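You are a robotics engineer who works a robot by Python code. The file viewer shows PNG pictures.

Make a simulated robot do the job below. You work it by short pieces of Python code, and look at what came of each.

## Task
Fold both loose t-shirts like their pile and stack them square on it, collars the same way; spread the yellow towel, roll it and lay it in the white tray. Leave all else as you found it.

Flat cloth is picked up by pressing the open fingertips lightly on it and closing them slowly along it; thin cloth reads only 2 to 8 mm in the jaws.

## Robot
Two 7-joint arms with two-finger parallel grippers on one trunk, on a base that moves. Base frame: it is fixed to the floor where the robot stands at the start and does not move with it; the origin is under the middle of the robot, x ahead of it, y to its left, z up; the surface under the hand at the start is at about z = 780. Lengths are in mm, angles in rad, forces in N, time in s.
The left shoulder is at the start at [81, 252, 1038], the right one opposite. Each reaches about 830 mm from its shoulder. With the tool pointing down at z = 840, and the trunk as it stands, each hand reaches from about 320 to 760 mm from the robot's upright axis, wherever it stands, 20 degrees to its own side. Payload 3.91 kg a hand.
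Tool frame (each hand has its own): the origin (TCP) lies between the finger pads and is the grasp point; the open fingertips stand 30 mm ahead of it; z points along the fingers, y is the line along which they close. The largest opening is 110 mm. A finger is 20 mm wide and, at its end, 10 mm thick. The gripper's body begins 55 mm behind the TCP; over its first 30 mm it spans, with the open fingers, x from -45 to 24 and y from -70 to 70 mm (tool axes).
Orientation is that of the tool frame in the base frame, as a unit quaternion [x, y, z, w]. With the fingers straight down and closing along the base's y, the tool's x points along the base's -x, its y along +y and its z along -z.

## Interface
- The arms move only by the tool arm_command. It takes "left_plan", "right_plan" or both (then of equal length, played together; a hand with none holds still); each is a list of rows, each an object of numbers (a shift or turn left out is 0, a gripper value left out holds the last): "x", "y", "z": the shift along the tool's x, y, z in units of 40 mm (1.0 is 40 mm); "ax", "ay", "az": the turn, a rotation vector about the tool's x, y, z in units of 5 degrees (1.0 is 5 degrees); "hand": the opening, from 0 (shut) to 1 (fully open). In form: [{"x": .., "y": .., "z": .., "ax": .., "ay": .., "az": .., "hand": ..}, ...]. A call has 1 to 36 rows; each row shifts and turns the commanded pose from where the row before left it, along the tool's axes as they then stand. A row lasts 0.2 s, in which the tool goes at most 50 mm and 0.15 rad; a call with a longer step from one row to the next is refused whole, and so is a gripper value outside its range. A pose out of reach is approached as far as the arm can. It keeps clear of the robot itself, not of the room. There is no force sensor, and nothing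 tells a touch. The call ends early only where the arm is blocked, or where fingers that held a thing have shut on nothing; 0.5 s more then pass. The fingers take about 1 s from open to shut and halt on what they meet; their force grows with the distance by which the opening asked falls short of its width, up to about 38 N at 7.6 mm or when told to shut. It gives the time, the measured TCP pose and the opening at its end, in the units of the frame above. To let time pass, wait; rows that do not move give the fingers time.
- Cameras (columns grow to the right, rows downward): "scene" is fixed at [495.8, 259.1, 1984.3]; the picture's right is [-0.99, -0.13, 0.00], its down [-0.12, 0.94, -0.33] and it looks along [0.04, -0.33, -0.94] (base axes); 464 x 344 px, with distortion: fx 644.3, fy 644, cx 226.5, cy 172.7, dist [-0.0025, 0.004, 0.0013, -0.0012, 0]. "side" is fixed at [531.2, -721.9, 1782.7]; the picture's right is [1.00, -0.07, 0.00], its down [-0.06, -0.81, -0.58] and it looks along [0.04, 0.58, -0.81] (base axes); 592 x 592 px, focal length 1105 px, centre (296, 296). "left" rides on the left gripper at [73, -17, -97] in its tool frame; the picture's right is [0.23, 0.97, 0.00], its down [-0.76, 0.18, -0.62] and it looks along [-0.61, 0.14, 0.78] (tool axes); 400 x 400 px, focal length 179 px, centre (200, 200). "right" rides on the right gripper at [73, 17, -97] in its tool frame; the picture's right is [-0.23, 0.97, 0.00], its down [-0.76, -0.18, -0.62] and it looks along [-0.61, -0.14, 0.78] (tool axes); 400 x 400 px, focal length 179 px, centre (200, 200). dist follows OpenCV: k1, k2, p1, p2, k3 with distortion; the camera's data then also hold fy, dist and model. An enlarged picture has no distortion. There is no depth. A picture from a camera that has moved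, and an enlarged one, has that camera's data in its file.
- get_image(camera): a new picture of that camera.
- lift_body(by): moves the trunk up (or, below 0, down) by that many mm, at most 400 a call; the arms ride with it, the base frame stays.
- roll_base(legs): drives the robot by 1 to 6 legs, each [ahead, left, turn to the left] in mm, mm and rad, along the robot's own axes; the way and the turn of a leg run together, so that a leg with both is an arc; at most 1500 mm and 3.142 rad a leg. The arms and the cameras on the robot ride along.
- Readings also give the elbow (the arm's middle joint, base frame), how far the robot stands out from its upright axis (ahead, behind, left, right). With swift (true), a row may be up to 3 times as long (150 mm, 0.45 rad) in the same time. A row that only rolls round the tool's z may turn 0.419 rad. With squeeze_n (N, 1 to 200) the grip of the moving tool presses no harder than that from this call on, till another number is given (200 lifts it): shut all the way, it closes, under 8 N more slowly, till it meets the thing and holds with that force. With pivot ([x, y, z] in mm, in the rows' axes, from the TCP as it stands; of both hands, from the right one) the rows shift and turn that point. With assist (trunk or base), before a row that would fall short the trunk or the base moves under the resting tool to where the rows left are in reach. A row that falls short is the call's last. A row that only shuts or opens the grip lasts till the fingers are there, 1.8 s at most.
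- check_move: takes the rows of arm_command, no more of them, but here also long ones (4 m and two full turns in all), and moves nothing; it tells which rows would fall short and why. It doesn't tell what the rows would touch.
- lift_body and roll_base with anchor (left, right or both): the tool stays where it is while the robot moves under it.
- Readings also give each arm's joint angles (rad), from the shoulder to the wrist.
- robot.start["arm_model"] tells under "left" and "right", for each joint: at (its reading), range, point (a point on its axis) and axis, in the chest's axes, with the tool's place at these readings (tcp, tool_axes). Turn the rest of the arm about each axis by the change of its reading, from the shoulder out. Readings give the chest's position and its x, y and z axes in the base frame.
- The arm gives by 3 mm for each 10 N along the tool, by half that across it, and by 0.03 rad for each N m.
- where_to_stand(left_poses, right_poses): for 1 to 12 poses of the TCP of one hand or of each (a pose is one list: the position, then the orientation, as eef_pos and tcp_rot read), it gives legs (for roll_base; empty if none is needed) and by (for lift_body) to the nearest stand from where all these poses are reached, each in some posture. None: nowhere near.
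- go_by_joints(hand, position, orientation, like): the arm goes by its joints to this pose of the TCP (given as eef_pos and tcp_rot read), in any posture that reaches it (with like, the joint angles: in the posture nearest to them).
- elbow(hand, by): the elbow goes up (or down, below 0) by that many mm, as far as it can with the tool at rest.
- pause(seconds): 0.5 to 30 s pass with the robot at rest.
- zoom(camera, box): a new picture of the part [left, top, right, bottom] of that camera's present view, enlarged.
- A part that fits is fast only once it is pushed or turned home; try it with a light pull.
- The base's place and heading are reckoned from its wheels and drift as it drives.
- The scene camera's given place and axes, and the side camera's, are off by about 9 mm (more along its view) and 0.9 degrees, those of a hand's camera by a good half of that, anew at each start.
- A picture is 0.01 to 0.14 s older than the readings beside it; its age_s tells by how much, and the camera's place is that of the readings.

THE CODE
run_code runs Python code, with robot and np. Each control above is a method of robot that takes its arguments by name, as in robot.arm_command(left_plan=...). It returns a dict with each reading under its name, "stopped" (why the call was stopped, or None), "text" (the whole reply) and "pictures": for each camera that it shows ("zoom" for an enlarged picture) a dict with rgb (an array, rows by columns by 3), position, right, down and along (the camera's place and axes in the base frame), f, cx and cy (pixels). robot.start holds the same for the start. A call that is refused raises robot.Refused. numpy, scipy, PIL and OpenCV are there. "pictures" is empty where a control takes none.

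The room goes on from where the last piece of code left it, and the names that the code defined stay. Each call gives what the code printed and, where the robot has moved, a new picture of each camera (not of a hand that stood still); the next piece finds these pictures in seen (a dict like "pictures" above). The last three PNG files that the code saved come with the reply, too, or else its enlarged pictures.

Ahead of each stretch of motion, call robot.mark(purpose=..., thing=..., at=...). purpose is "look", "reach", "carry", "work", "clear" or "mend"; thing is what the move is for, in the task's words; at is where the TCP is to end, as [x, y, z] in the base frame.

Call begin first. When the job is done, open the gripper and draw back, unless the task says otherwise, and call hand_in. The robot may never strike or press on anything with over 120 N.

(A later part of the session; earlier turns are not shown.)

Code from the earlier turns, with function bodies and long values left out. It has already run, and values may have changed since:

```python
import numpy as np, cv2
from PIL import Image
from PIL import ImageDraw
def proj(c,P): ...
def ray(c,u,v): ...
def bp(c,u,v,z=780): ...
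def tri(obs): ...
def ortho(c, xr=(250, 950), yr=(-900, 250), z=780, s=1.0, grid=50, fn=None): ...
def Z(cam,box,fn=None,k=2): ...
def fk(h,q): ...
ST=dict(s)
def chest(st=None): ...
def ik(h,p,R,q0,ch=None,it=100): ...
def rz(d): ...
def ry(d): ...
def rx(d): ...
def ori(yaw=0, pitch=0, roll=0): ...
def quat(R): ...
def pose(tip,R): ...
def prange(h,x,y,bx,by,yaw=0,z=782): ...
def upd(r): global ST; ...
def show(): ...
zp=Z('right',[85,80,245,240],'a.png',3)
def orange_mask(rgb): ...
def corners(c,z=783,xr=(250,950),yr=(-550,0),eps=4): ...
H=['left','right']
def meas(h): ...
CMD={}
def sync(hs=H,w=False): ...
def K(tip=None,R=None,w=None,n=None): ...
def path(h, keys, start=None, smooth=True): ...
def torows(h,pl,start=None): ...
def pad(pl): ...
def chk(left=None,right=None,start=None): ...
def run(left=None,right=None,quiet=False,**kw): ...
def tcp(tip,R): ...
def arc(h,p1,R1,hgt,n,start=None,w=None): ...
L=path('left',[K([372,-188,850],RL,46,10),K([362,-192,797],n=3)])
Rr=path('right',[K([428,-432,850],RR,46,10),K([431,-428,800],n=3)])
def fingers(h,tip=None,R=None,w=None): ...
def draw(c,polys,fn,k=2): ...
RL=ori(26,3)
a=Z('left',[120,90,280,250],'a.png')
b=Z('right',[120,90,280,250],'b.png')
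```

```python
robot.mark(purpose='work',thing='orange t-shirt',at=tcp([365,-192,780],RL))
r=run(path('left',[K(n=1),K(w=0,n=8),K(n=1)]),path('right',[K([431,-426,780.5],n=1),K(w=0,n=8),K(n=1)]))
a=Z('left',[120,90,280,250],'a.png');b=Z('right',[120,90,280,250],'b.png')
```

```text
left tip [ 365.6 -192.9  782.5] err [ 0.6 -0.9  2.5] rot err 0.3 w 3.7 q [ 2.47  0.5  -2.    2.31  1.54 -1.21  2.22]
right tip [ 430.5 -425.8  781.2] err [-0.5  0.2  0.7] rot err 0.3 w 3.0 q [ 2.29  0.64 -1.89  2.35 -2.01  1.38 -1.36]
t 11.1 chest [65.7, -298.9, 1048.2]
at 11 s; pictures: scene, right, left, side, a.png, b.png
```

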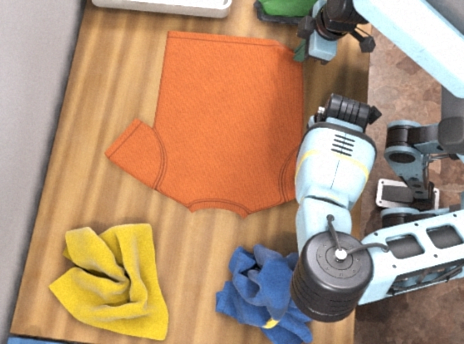

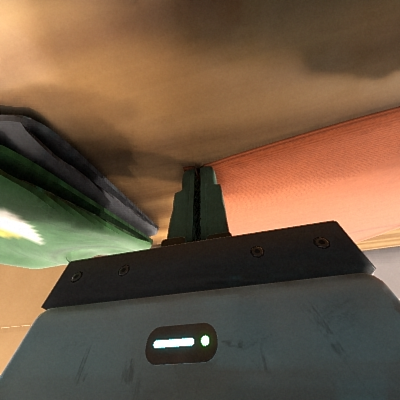

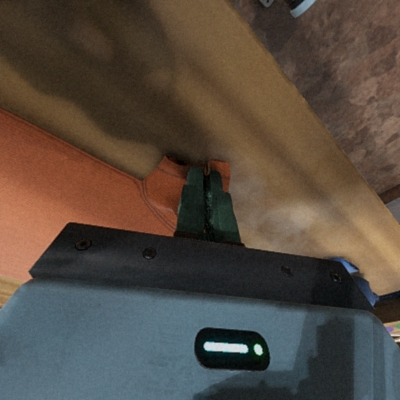

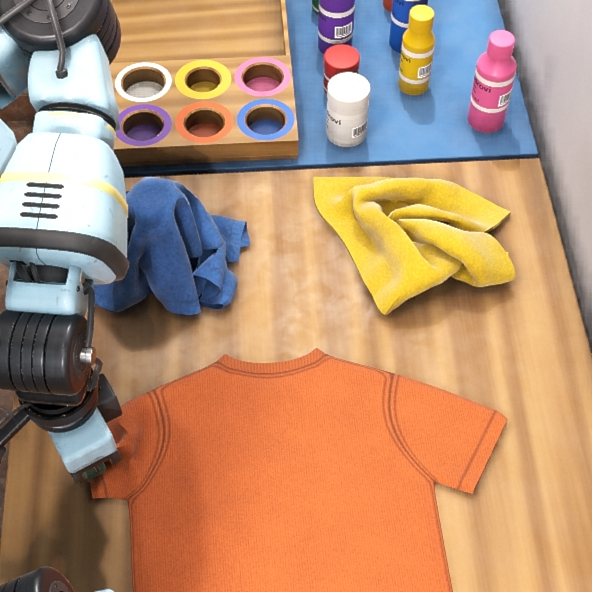

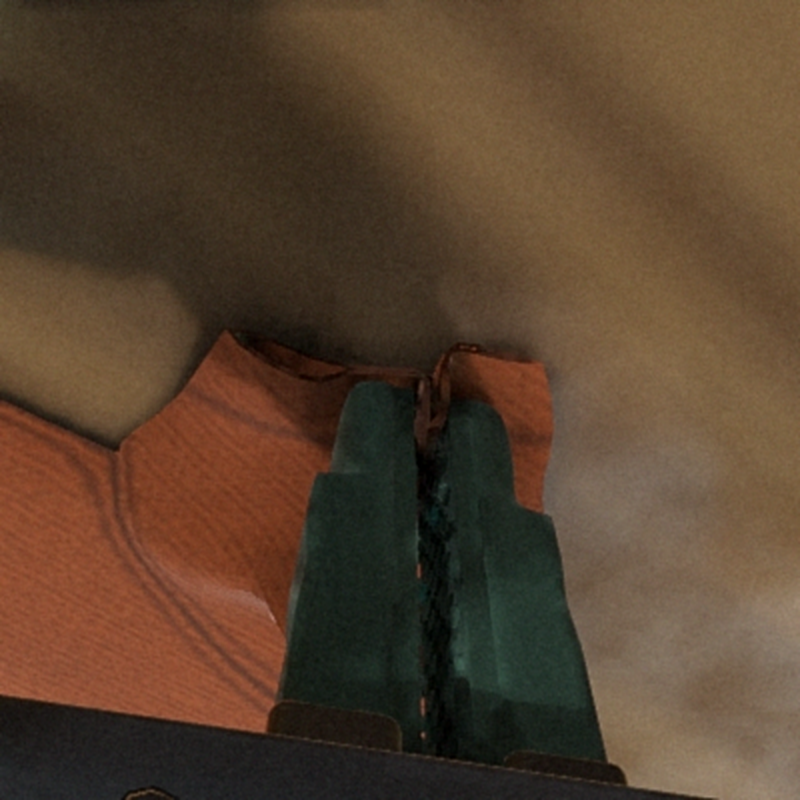

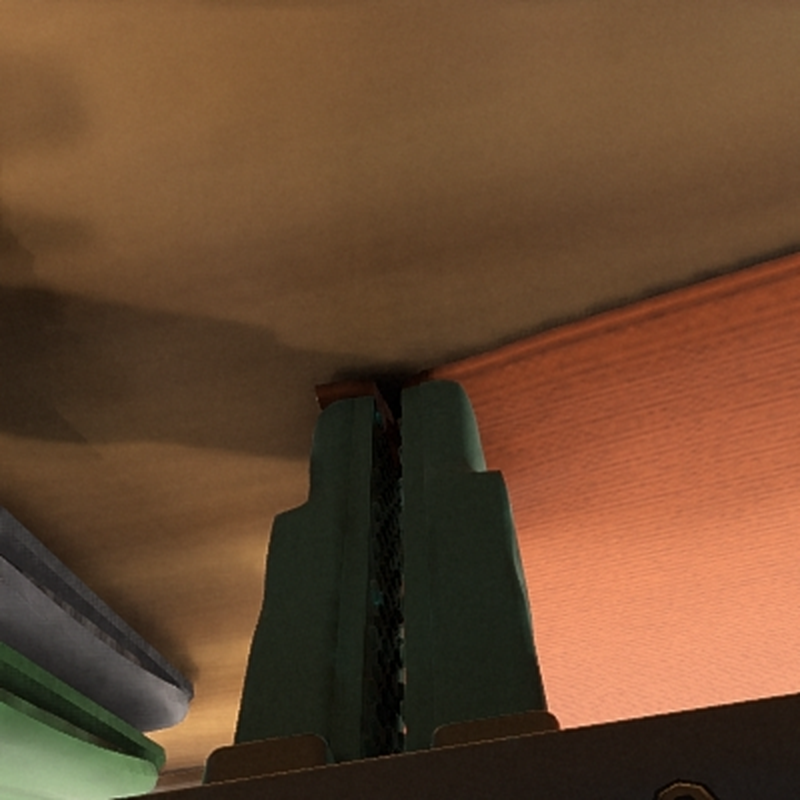

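```python
print(corners(seen['scene']));print(corners(seen['side']))
ortho(seen['scene'],xr=(280,900),yr=(-560,0),z=783,s=1.8,fn='a.png');ortho(seen['side'],xr=(280,900),yr=(-560,0),z=783,s=1.8,fn='b.png')
```

```text
[(793.5, -163.5), (758.0, -138.5), (606.0, -68.0), (593.5, -76.5), (561.5, -83.0), (535.0, -82.0), (503.0, -70.0), (412.0, -119.5), (417.0, -217.0), (407.0, -254.0), (423.0, -417.5), (443.5, -424.0), (446.5, -448.0), (494.5, -465.5), (713.0, -458.0), (709.0, -234.5), (749.5, -245.0)]
[(787.0, -173.5), (733.5, -139.0), (621.5, -90.5), (599.5, -75.0), (553.5, -90.0), (522.0, -87.0), (499.0, -76.0), (487.0, -87.0), (392.0, -131.0), (390.0, -141.0), (378.0, -151.0), (391.0, -193.0), (363.0, -216.5), (365.5, -235.0), (399.0, -239.0), (406.0, -332.5), (703.5, -353.5), (702.5, -243.5), (740.5, -253.5)]
at 11 s; pictures: a.png, b.png
```

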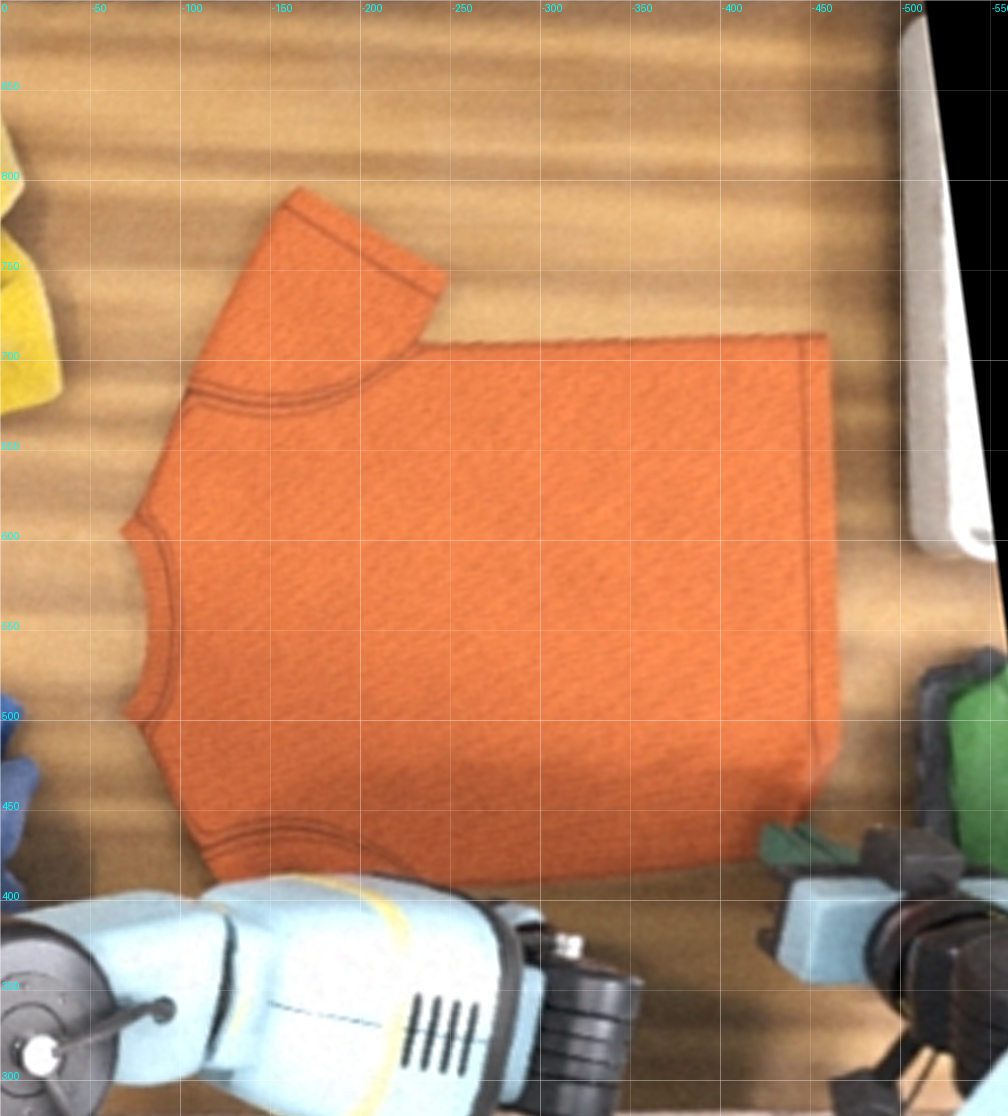

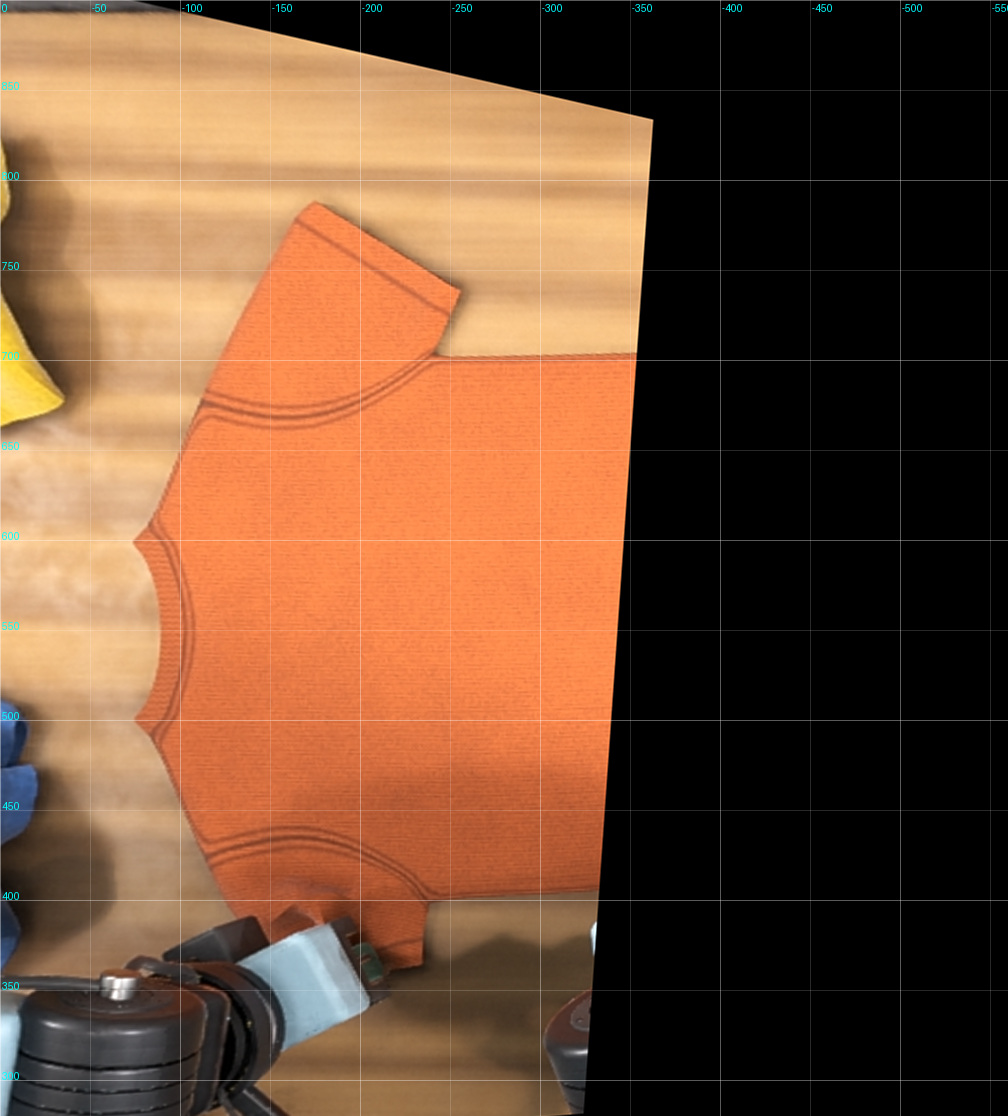

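```python
L=arc('left',[575,-190,812],ori(-18,-28),88,16); Rr=arc('right',[512,-432,806],ori(0,-45),40,16)
_=chk(L,Rr)
robot.mark(purpose='work',thing='orange t-shirt',at=tcp(*L[-1][:2]))
r=run(L,Rr)
a=Z('left',[80,60,320,300],'a.png');b=Z('right',[80,60,320,300],'b.png')
```

```text
check: every row is in reach
left tip [ 575.2 -191.3  812.1] err [ 0.2 -1.3  0.1] rot err 0.2 w 3.7 q [ 2.21  0.05 -1.86  0.75  1.99 -1.87  0.37]
right tip [ 511.4 -432.3  806.2] err [-0.6 -0.3  0.2] rot err 0.4 w 3.0 q [ 2.14  0.23 -1.84  0.92 -0.92  1.96 -2.43]
t 14.8 chest [65.6, -298.5, 1050.2]
at 16 s; pictures: scene, right, left, side, a.png, b.png
```

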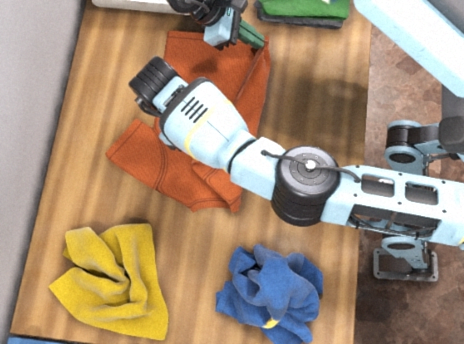

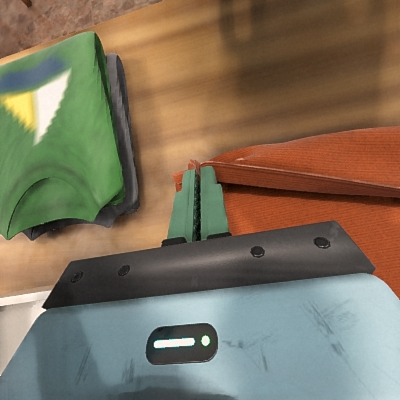

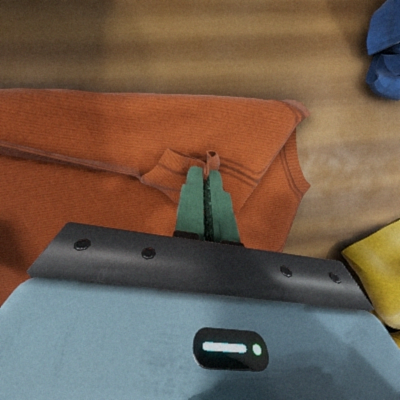

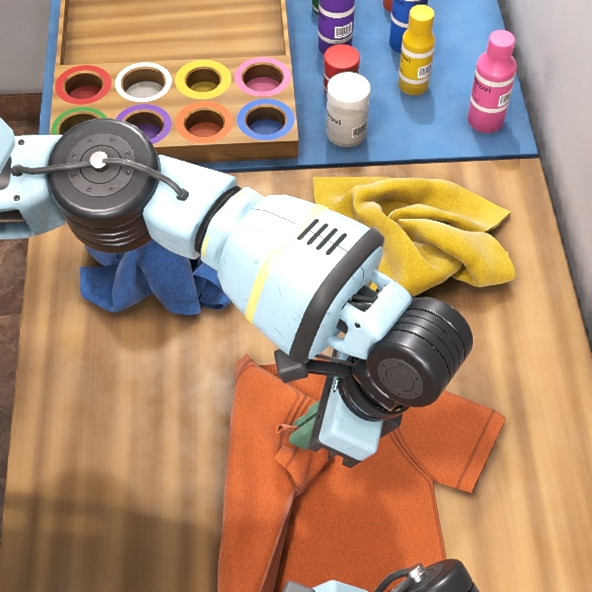

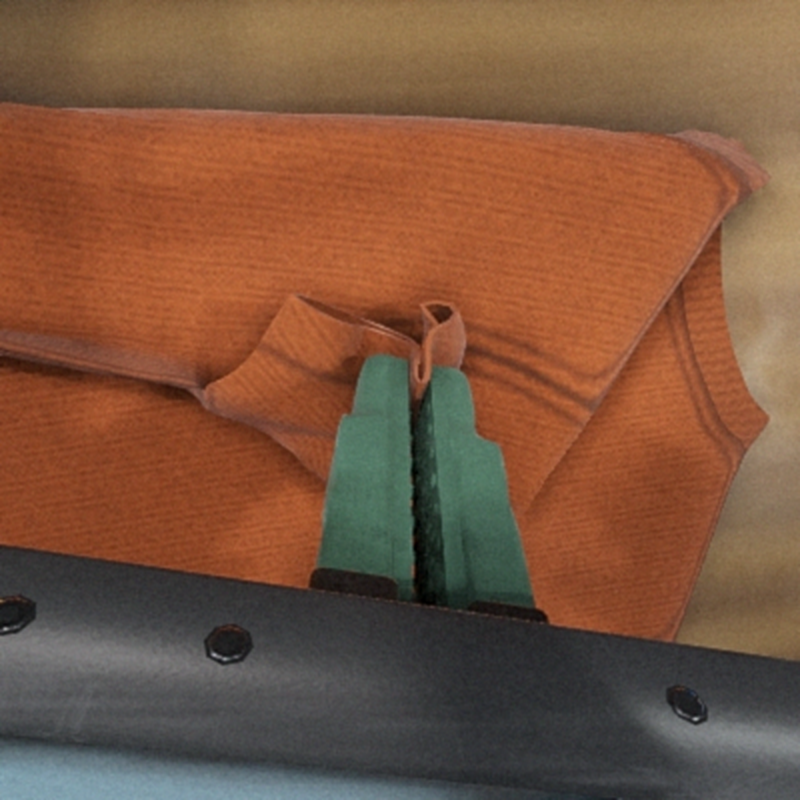

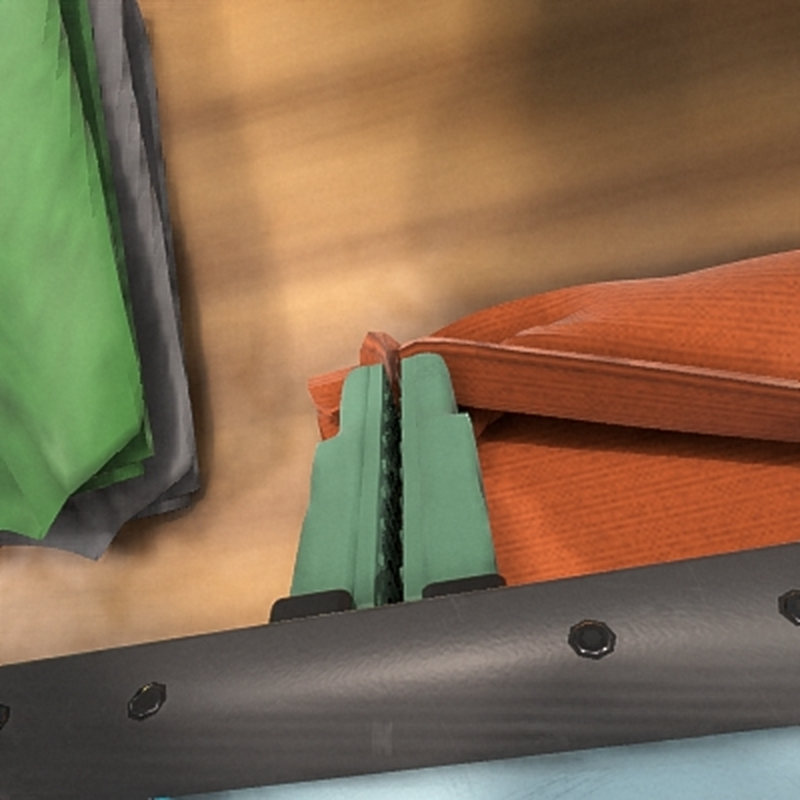

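```python
def two(xr=(350,850),yr=(-560,0),z=785,s=1.3,cams=('scene','side'),fn='a.png'):
    ims=[ortho(seen[c] if isinstance(c,str) else c,xr,yr,z,s) for c in cams]
    W=Image.new('RGB',(sum(i.width for i in ims),ims[0].height)); x=0
    for i in ims: W.paste(i,(x,0)); x+=i.width
    W.save(fn)
two(); two(cams=('left','right'),fn='b.png',z=788)
c=Z('scene',[200,0,320,110],'c.png')
```

```text
at 16 s; pictures: a.png, b.png, c.png
```

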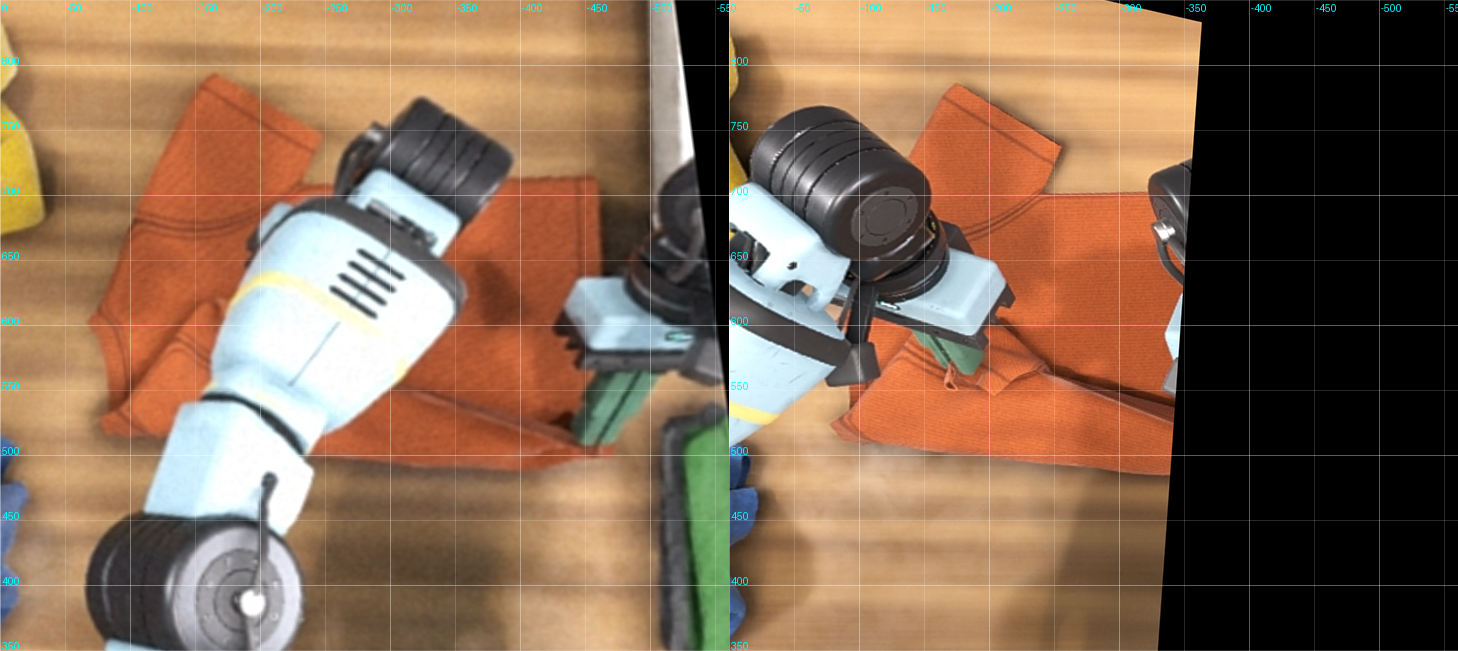

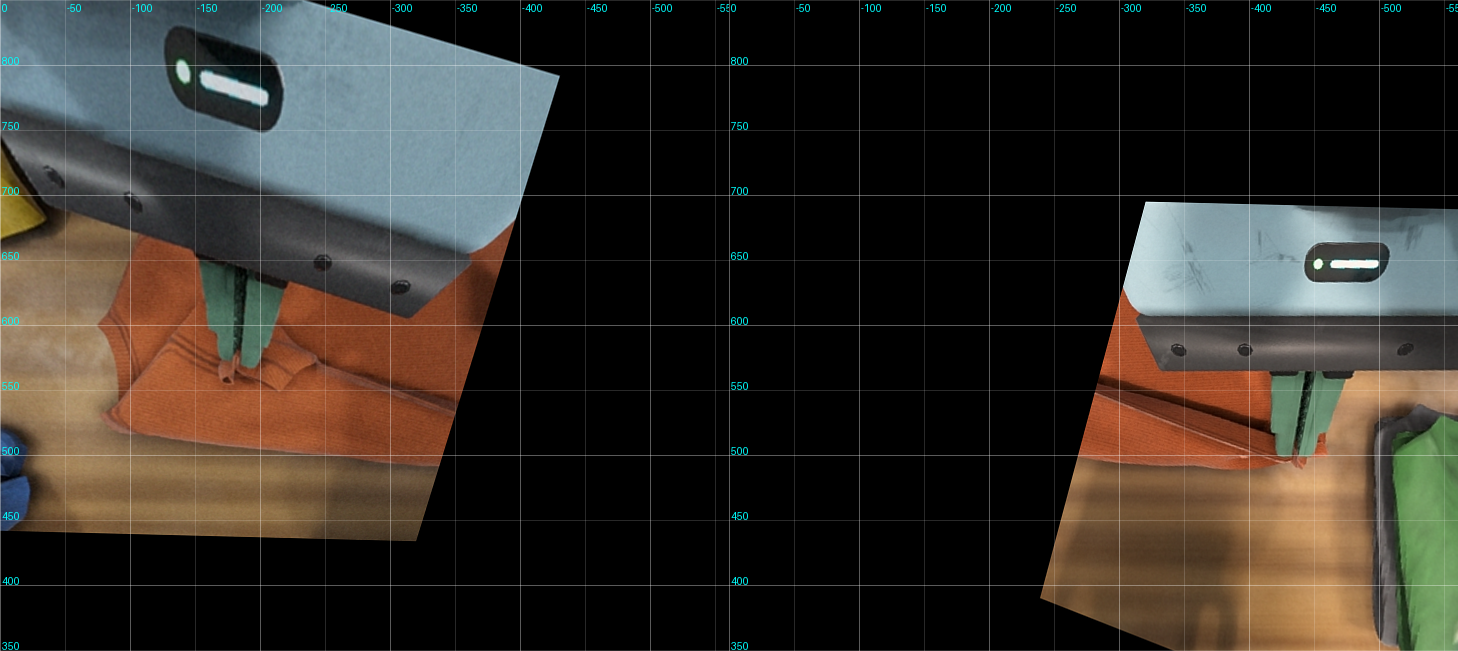

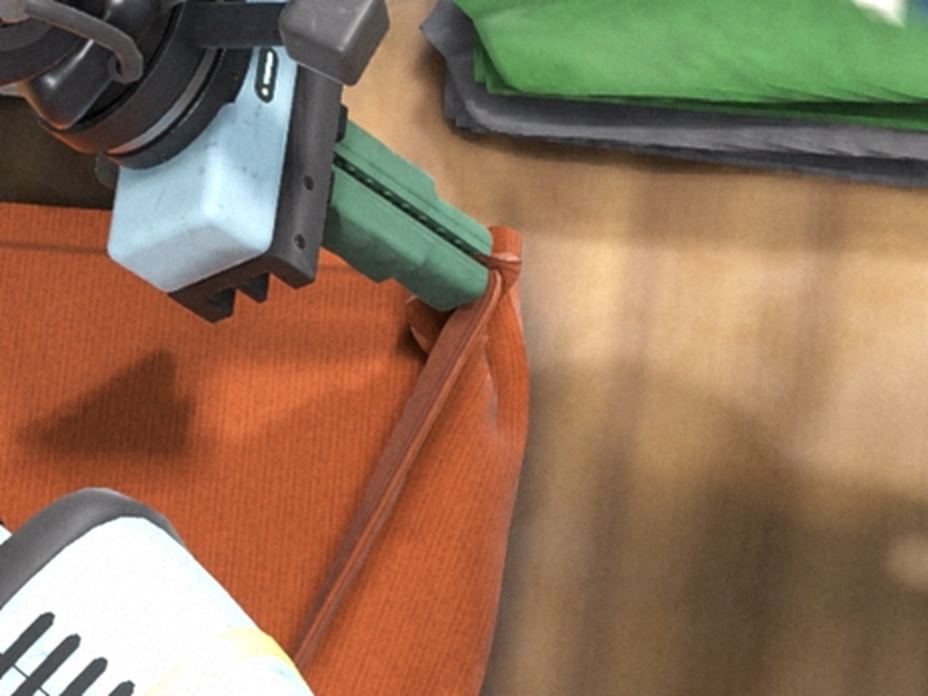

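```python
L=arc('left',[360,-192,786],ori(26,3),88,14); Rr=arc('right',[426,-428,786],ori(0,15),40,14)
L+=path('left',[K([360,-192,783],n=1),K(w=44,n=4),K([362,-192,825],ori(15,0),n=3)],start=L[-1])
Rr+=path('right',[K([426,-428,783],n=1),K(w=44,n=4),K([426,-428,825],ori(12,8),n=3)],start=Rr[-1])
L+=path('left',[K([362,-195,825],ori(-59,0),32,n=10)],start=L[-1])
Rr+=path('right',[K([435,-440,825],ori(90,0),30,n=10)],start=Rr[-1])
_=chk(L,Rr)
robot.mark(purpose='mend',thing='orange t-shirt',at=tcp(*L[-1][:2]))
r=run(L,Rr)
two(xr=(280,850));a=Z('left',[80,60,320,300],'b.png');b=Z('right',[80,60,320,300],'c.png')
```

```text
check: right hand would fall short: row 31, 32 (row 31: joint 7 at its end (1 is at the shoulder); short by 2.0 mm and 0.14 rad; another posture of the arm reaches the last pose; with assist the robot looks for a place from which the rows are in reach)
left tip [ 361.8 -195.2  825.1] err [-0.2 -0.2  0.1] rot err 7.3 w 33.7 q [ 2.48  0.55 -1.87  2.3   1.7  -1.29  0.79]
right tip [ 432.1 -438.   825.2] err [-2.9  2.   0.2] rot err 15.4 w 31.1 q [ 2.17  0.71 -1.56  2.14 -1.58  1.55 -3.01]
t 23.1 chest [65.5, -298.5, 1049.0]
at 23 s; pictures: scene, right, left, side, a.png, b.png, c.png
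```

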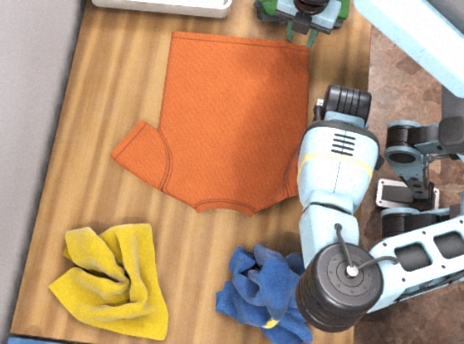

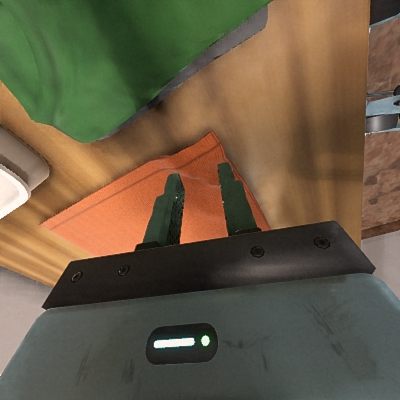

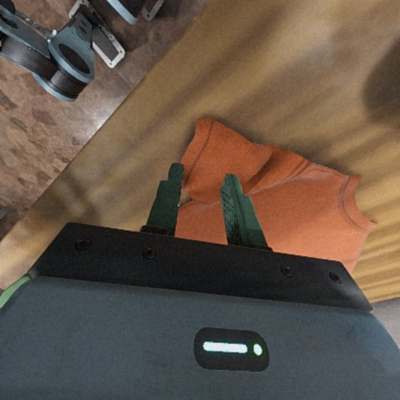

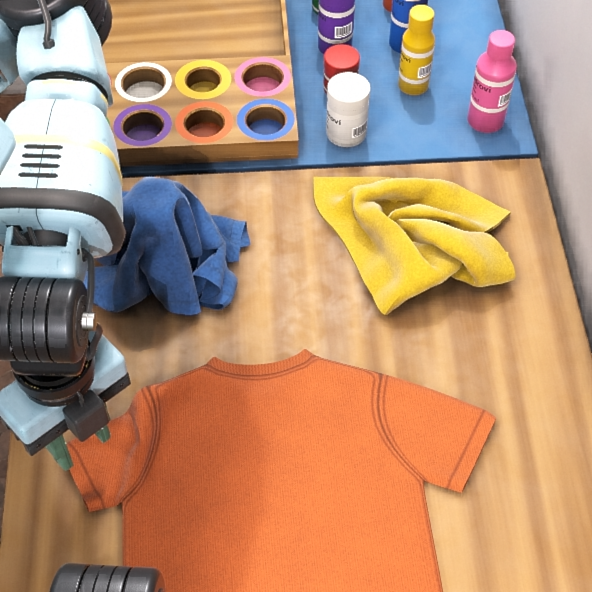

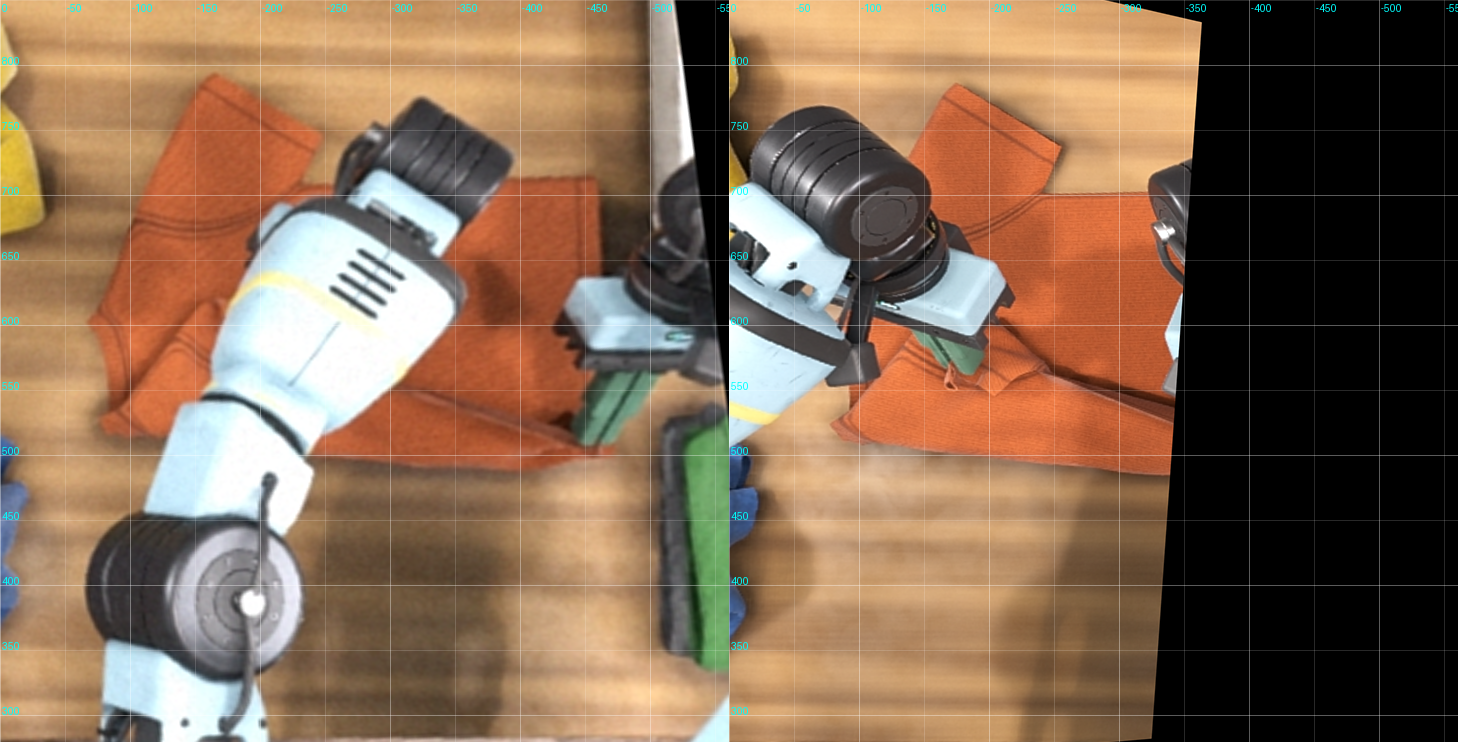

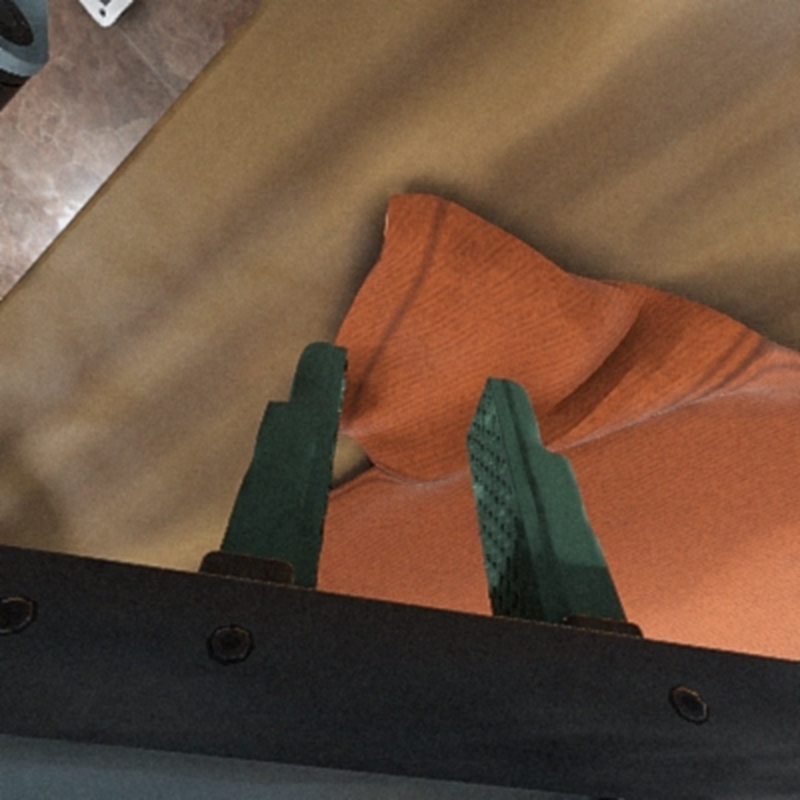

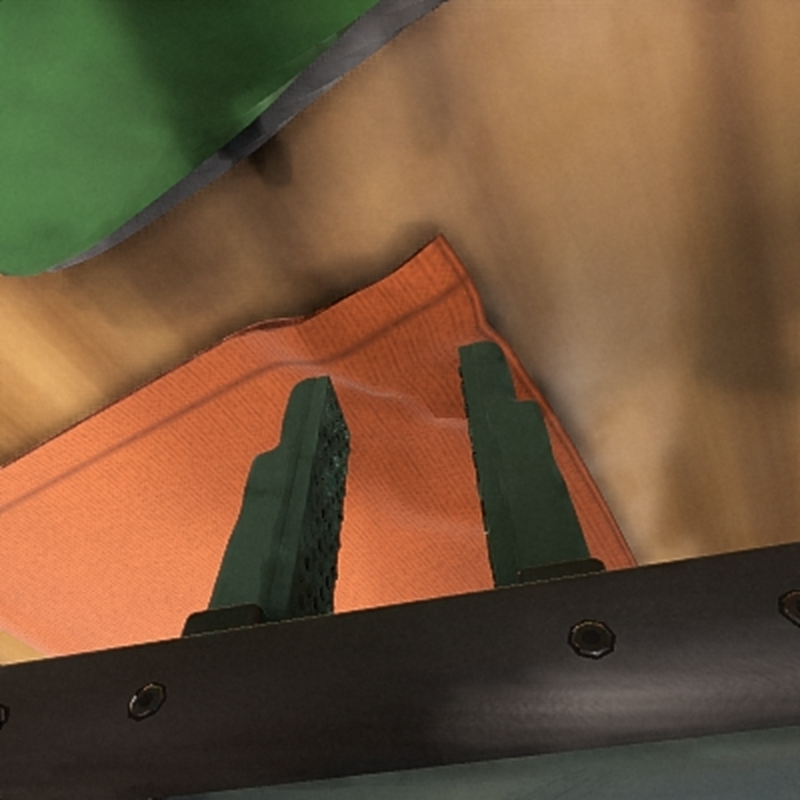

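```python
sync()
def pics(cams=('scene','side')):
    return {c:robot.get_image(camera=c)['pictures'][c] for c in cams}
def two(xr=(300,850),yr=(-560,0),z=785,s=1.3,cams=('scene','side'),fn='a.png'):
    ims=[ortho(pics([c])[c] if isinstance(c,str) else c,xr,yr,z,s) for c in cams]
    W=Image.new('RGB',(sum(i.width for i in ims),ims[0].height)); x=0
    for i in ims: W.paste(i,(x,0)); x+=i.width
    W.save(fn)
def go(left=None,right=None,**kw):
    pl,n=pad(dict(left=left,right=right))
    if n>36:
        idx=np.unique(np.linspace(0,n-1,36).round().astype(int)); pl={h:[v[i] for i in idx] for h,v in pl.items()}
    t=robot.check_move(**{h+'_plan':torows(h,v) for h,v in pl.items()})['text']
    if 'every row is in reach' not in t: raise RuntimeError('not run: '+t)
    return run(left,right,**kw)
two(xr=(280,850)); two(xr=(280,550),yr=(-520,-50),cams=('left','right'),s=1.6,fn='b.png',z=784)
print(corners(seen['scene']));print(corners(seen['side']))
```

```text
[(782.0, -161.0), (704.5, -116.0), (615.0, -82.5), (593.5, -69.0), (546.5, -84.0), (517.5, -82.0), (492.0, -72.5), (438.5, -112.0), (409.0, -125.0), (416.0, -214.5), (401.0, -284.5), (413.0, -452.5), (422.0, -461.0), (464.5, -468.5), (554.5, -461.5), (655.0, -463.5), (704.0, -457.0), (698.5, -234.0), (703.0, -230.5), (737.0, -244.0)]
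[(775.5, -174.5), (739.0, -147.0), (597.5, -86.5), (587.0, -75.0), (544.0, -91.0), (509.5, -88.5), (487.5, -78.5), (477.0, -88.5), (412.5, -111.5), (393.5, -142.5), (377.0, -148.5), (381.0, -166.0), (375.0, -173.5), (362.5, -162.0), (337.0, -171.5), (344.5, -194.5), (340.0, -203.0), (360.5, -247.5), (393.0, -244.0), (396.0, -304.5), (426.0, -310.0), (427.0, -334.0), (693.0, -353.0), (692.5, -240.5), (729.5, -252.0)]
at 23 s; pictures: a.png, b.png
```

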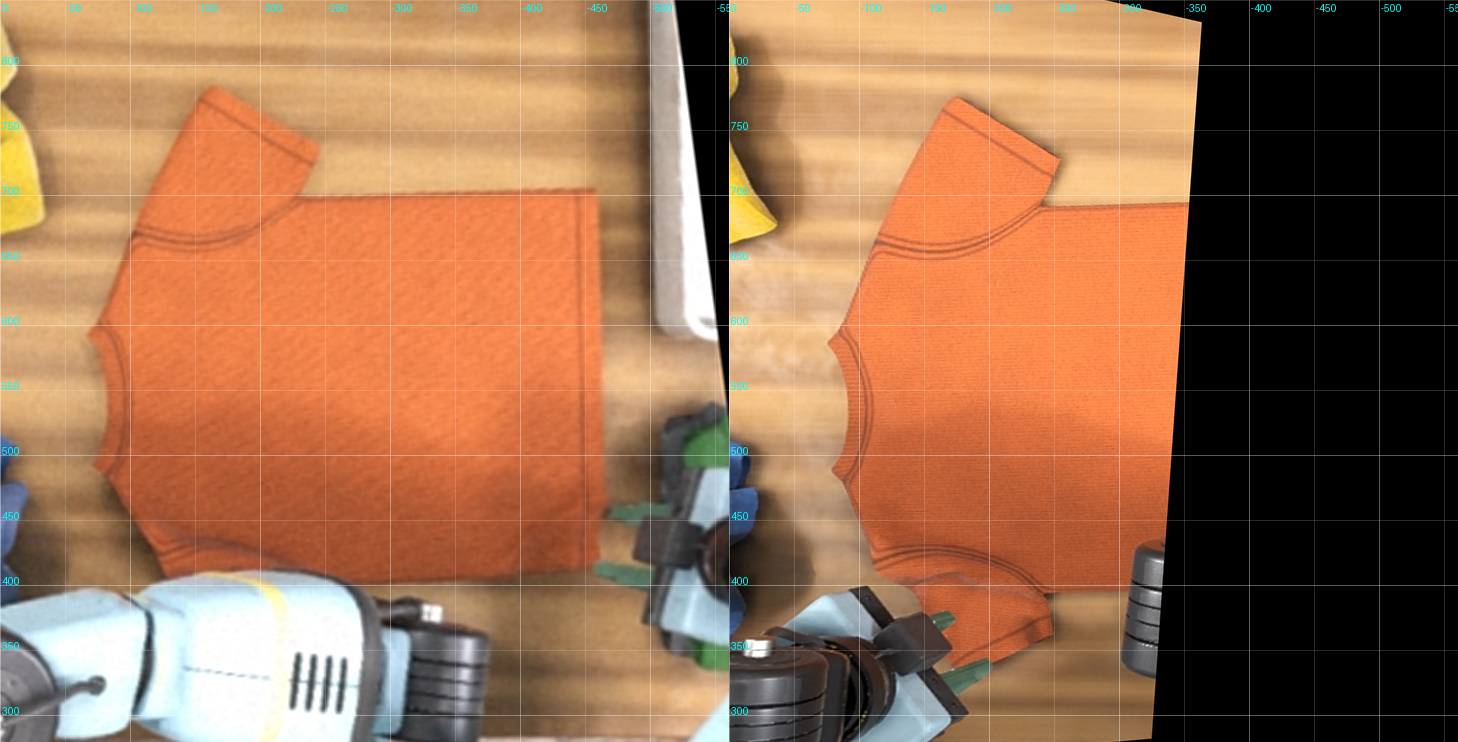

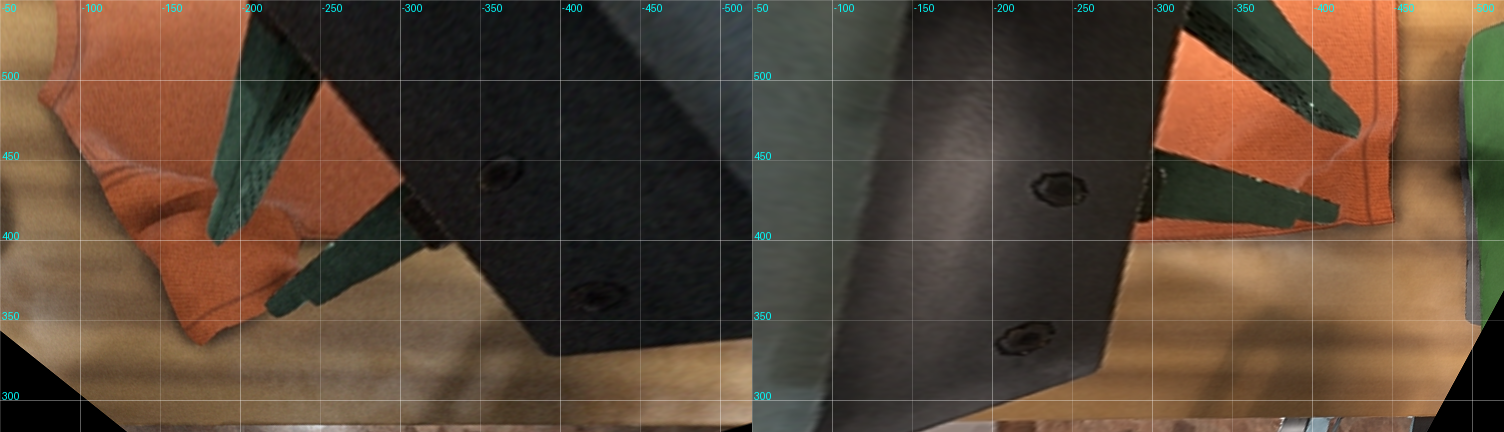

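```python
def roll_rows(h,ang,n,start=None,w=None):
    p,R,w0=start or CMD[h]
    return [(p,R@rz(ang*(i+1)/n),w0 if w is None else w0+(w-w0)*(i+1)/n) for i in range(n)]
def yaw_of(R): return np.degrees(np.arctan2(-R[0,1],R[1,1]))
y0=yaw_of(CMD['right'][1]); print(y0)
Rr=roll_rows('right',(y0+80),7,w=26)
Rr+=path('right',[K([426,-430,795],ori(-90,0),26,n=3)],start=Rr[-1])
L=path('left',[K([365,-188,797],ori(-68,0),30,n=10)])
robot.mark(purpose='reach',thing='orange t-shirt',at=tcp(*L[-1][:2]))
r=go(L,Rr)
def landing(z=784,box=(120,90,280,250),hs=H):
    for h in hs:
        c=Z(h,box); p,_=meas(h); off=OFF[h]
        c=dict(c); c['cx']+=off[0]*160/(box[2]-box[0]); c['cy']+=off[1]*160/(box[2]-box[0])
        draw(c,[(f,'cyan') for f in fingers(h)]+[(f,'yellow') for f in fingers(h,[p[0],p[1],z])],'a.png' if h=='left' else 'b.png')
OFF={'left':(12,9),'right':(3,4)}
landing()
```

```text
74.70776228976345
left tip [ 364.8 -188.2  797.3] err [-0.2 -0.2  0.3] rot err 0.3 w 30.7 q [ 2.42  0.56 -1.92  2.3   1.61 -1.28  0.51]
right tip [ 425.8 -429.5  794.5] err [-0.2  0.5 -0.5] rot err 0.2 w 25.2 q [ 2.1   0.66 -1.59  2.12 -1.64  1.55 -0.1 ]
t 25.6 chest [65.5, -298.9, 1050.4]
at 26 s; pictures: scene, right, left, side, a.png, b.png
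```

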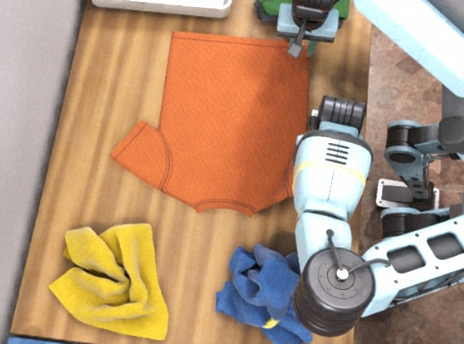

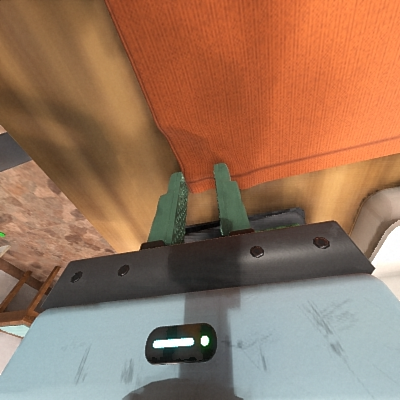

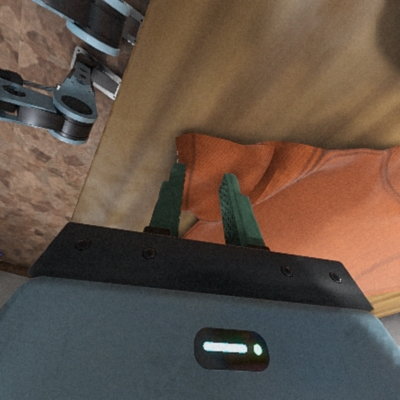

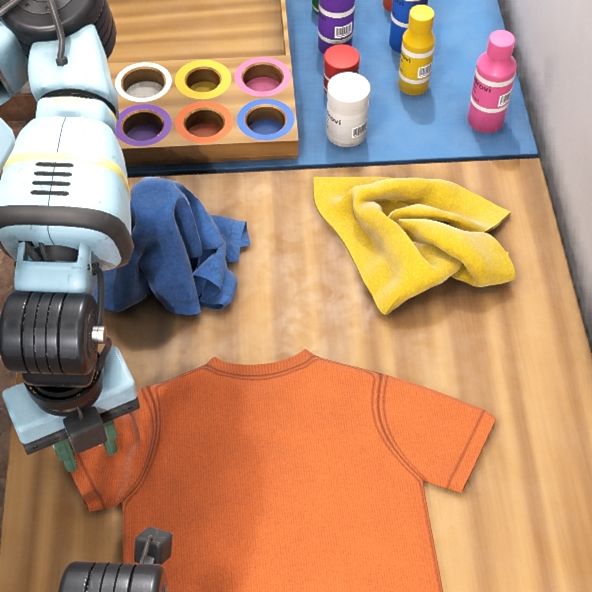

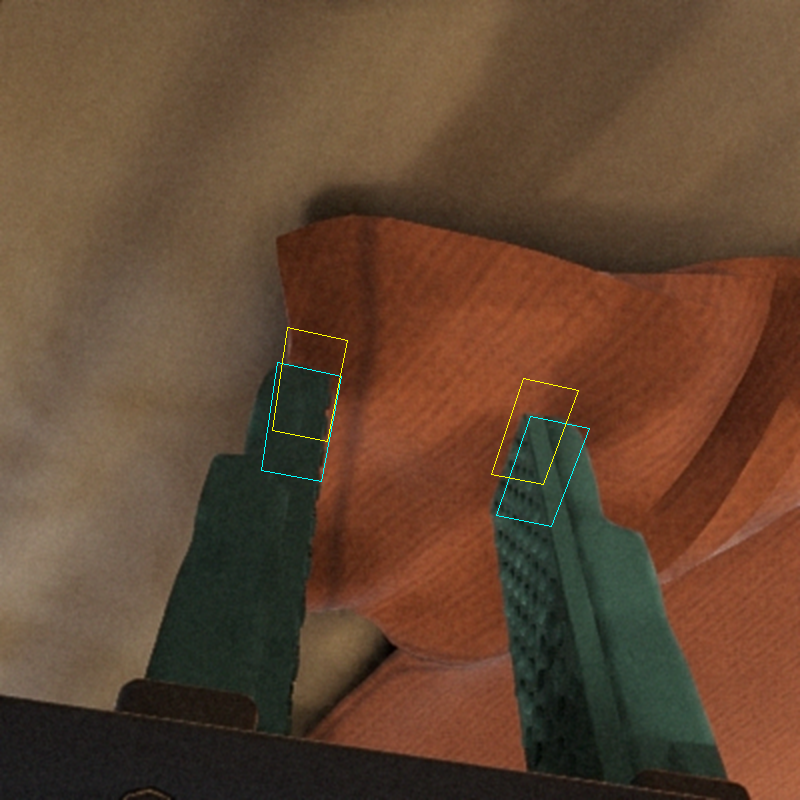

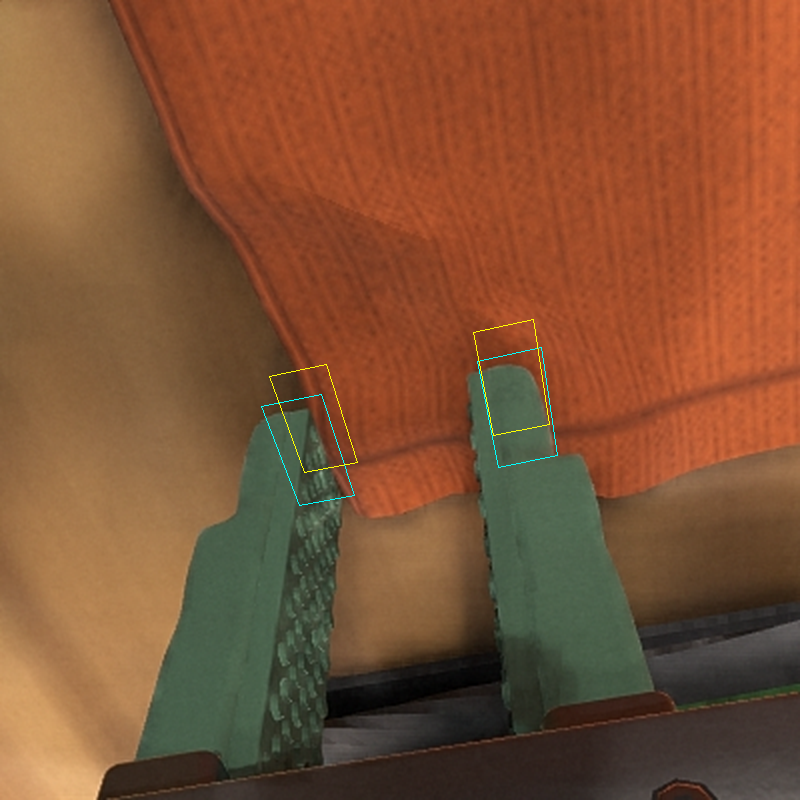

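```python
robot.mark(purpose='work',thing='orange t-shirt',at=tcp([365,-188,780],CMD['left'][1]))
L=path('left',[K([365,-188,780],n=3),K(n=1),K([363,-189,780],w=0,n=6),K(n=1)],smooth=False)
Rr=path('right',[K([428,-432,778.5],n=3),K(n=1),K([439,-432,778.5],w=0,n=6),K(n=1)],smooth=False)
r=go(L,Rr)
a=Z('left',[120,90,280,250],'a.png');b=Z('right',[120,90,280,250],'b.png');two(xr=(280,850),fn='c.png')
```

```text
left tip [ 363.9 -189.1  782.5] err [ 0.9 -0.1  2.5] rot err 0.3 w 4.4 q [ 2.41  0.55 -1.95  2.3   1.57 -1.25  0.52]
right tip [ 438.6 -431.7  778.5] err [-0.4  0.3  0. ] rot err 0.3 w 3.0 q [ 2.08  0.66 -1.6   2.07 -1.66  1.54 -0.15]
t 27.9 chest [65.5, -298.7, 1048.3]
at 28 s; pictures: scene, right, left, side, a.png, b.png, c.png
```

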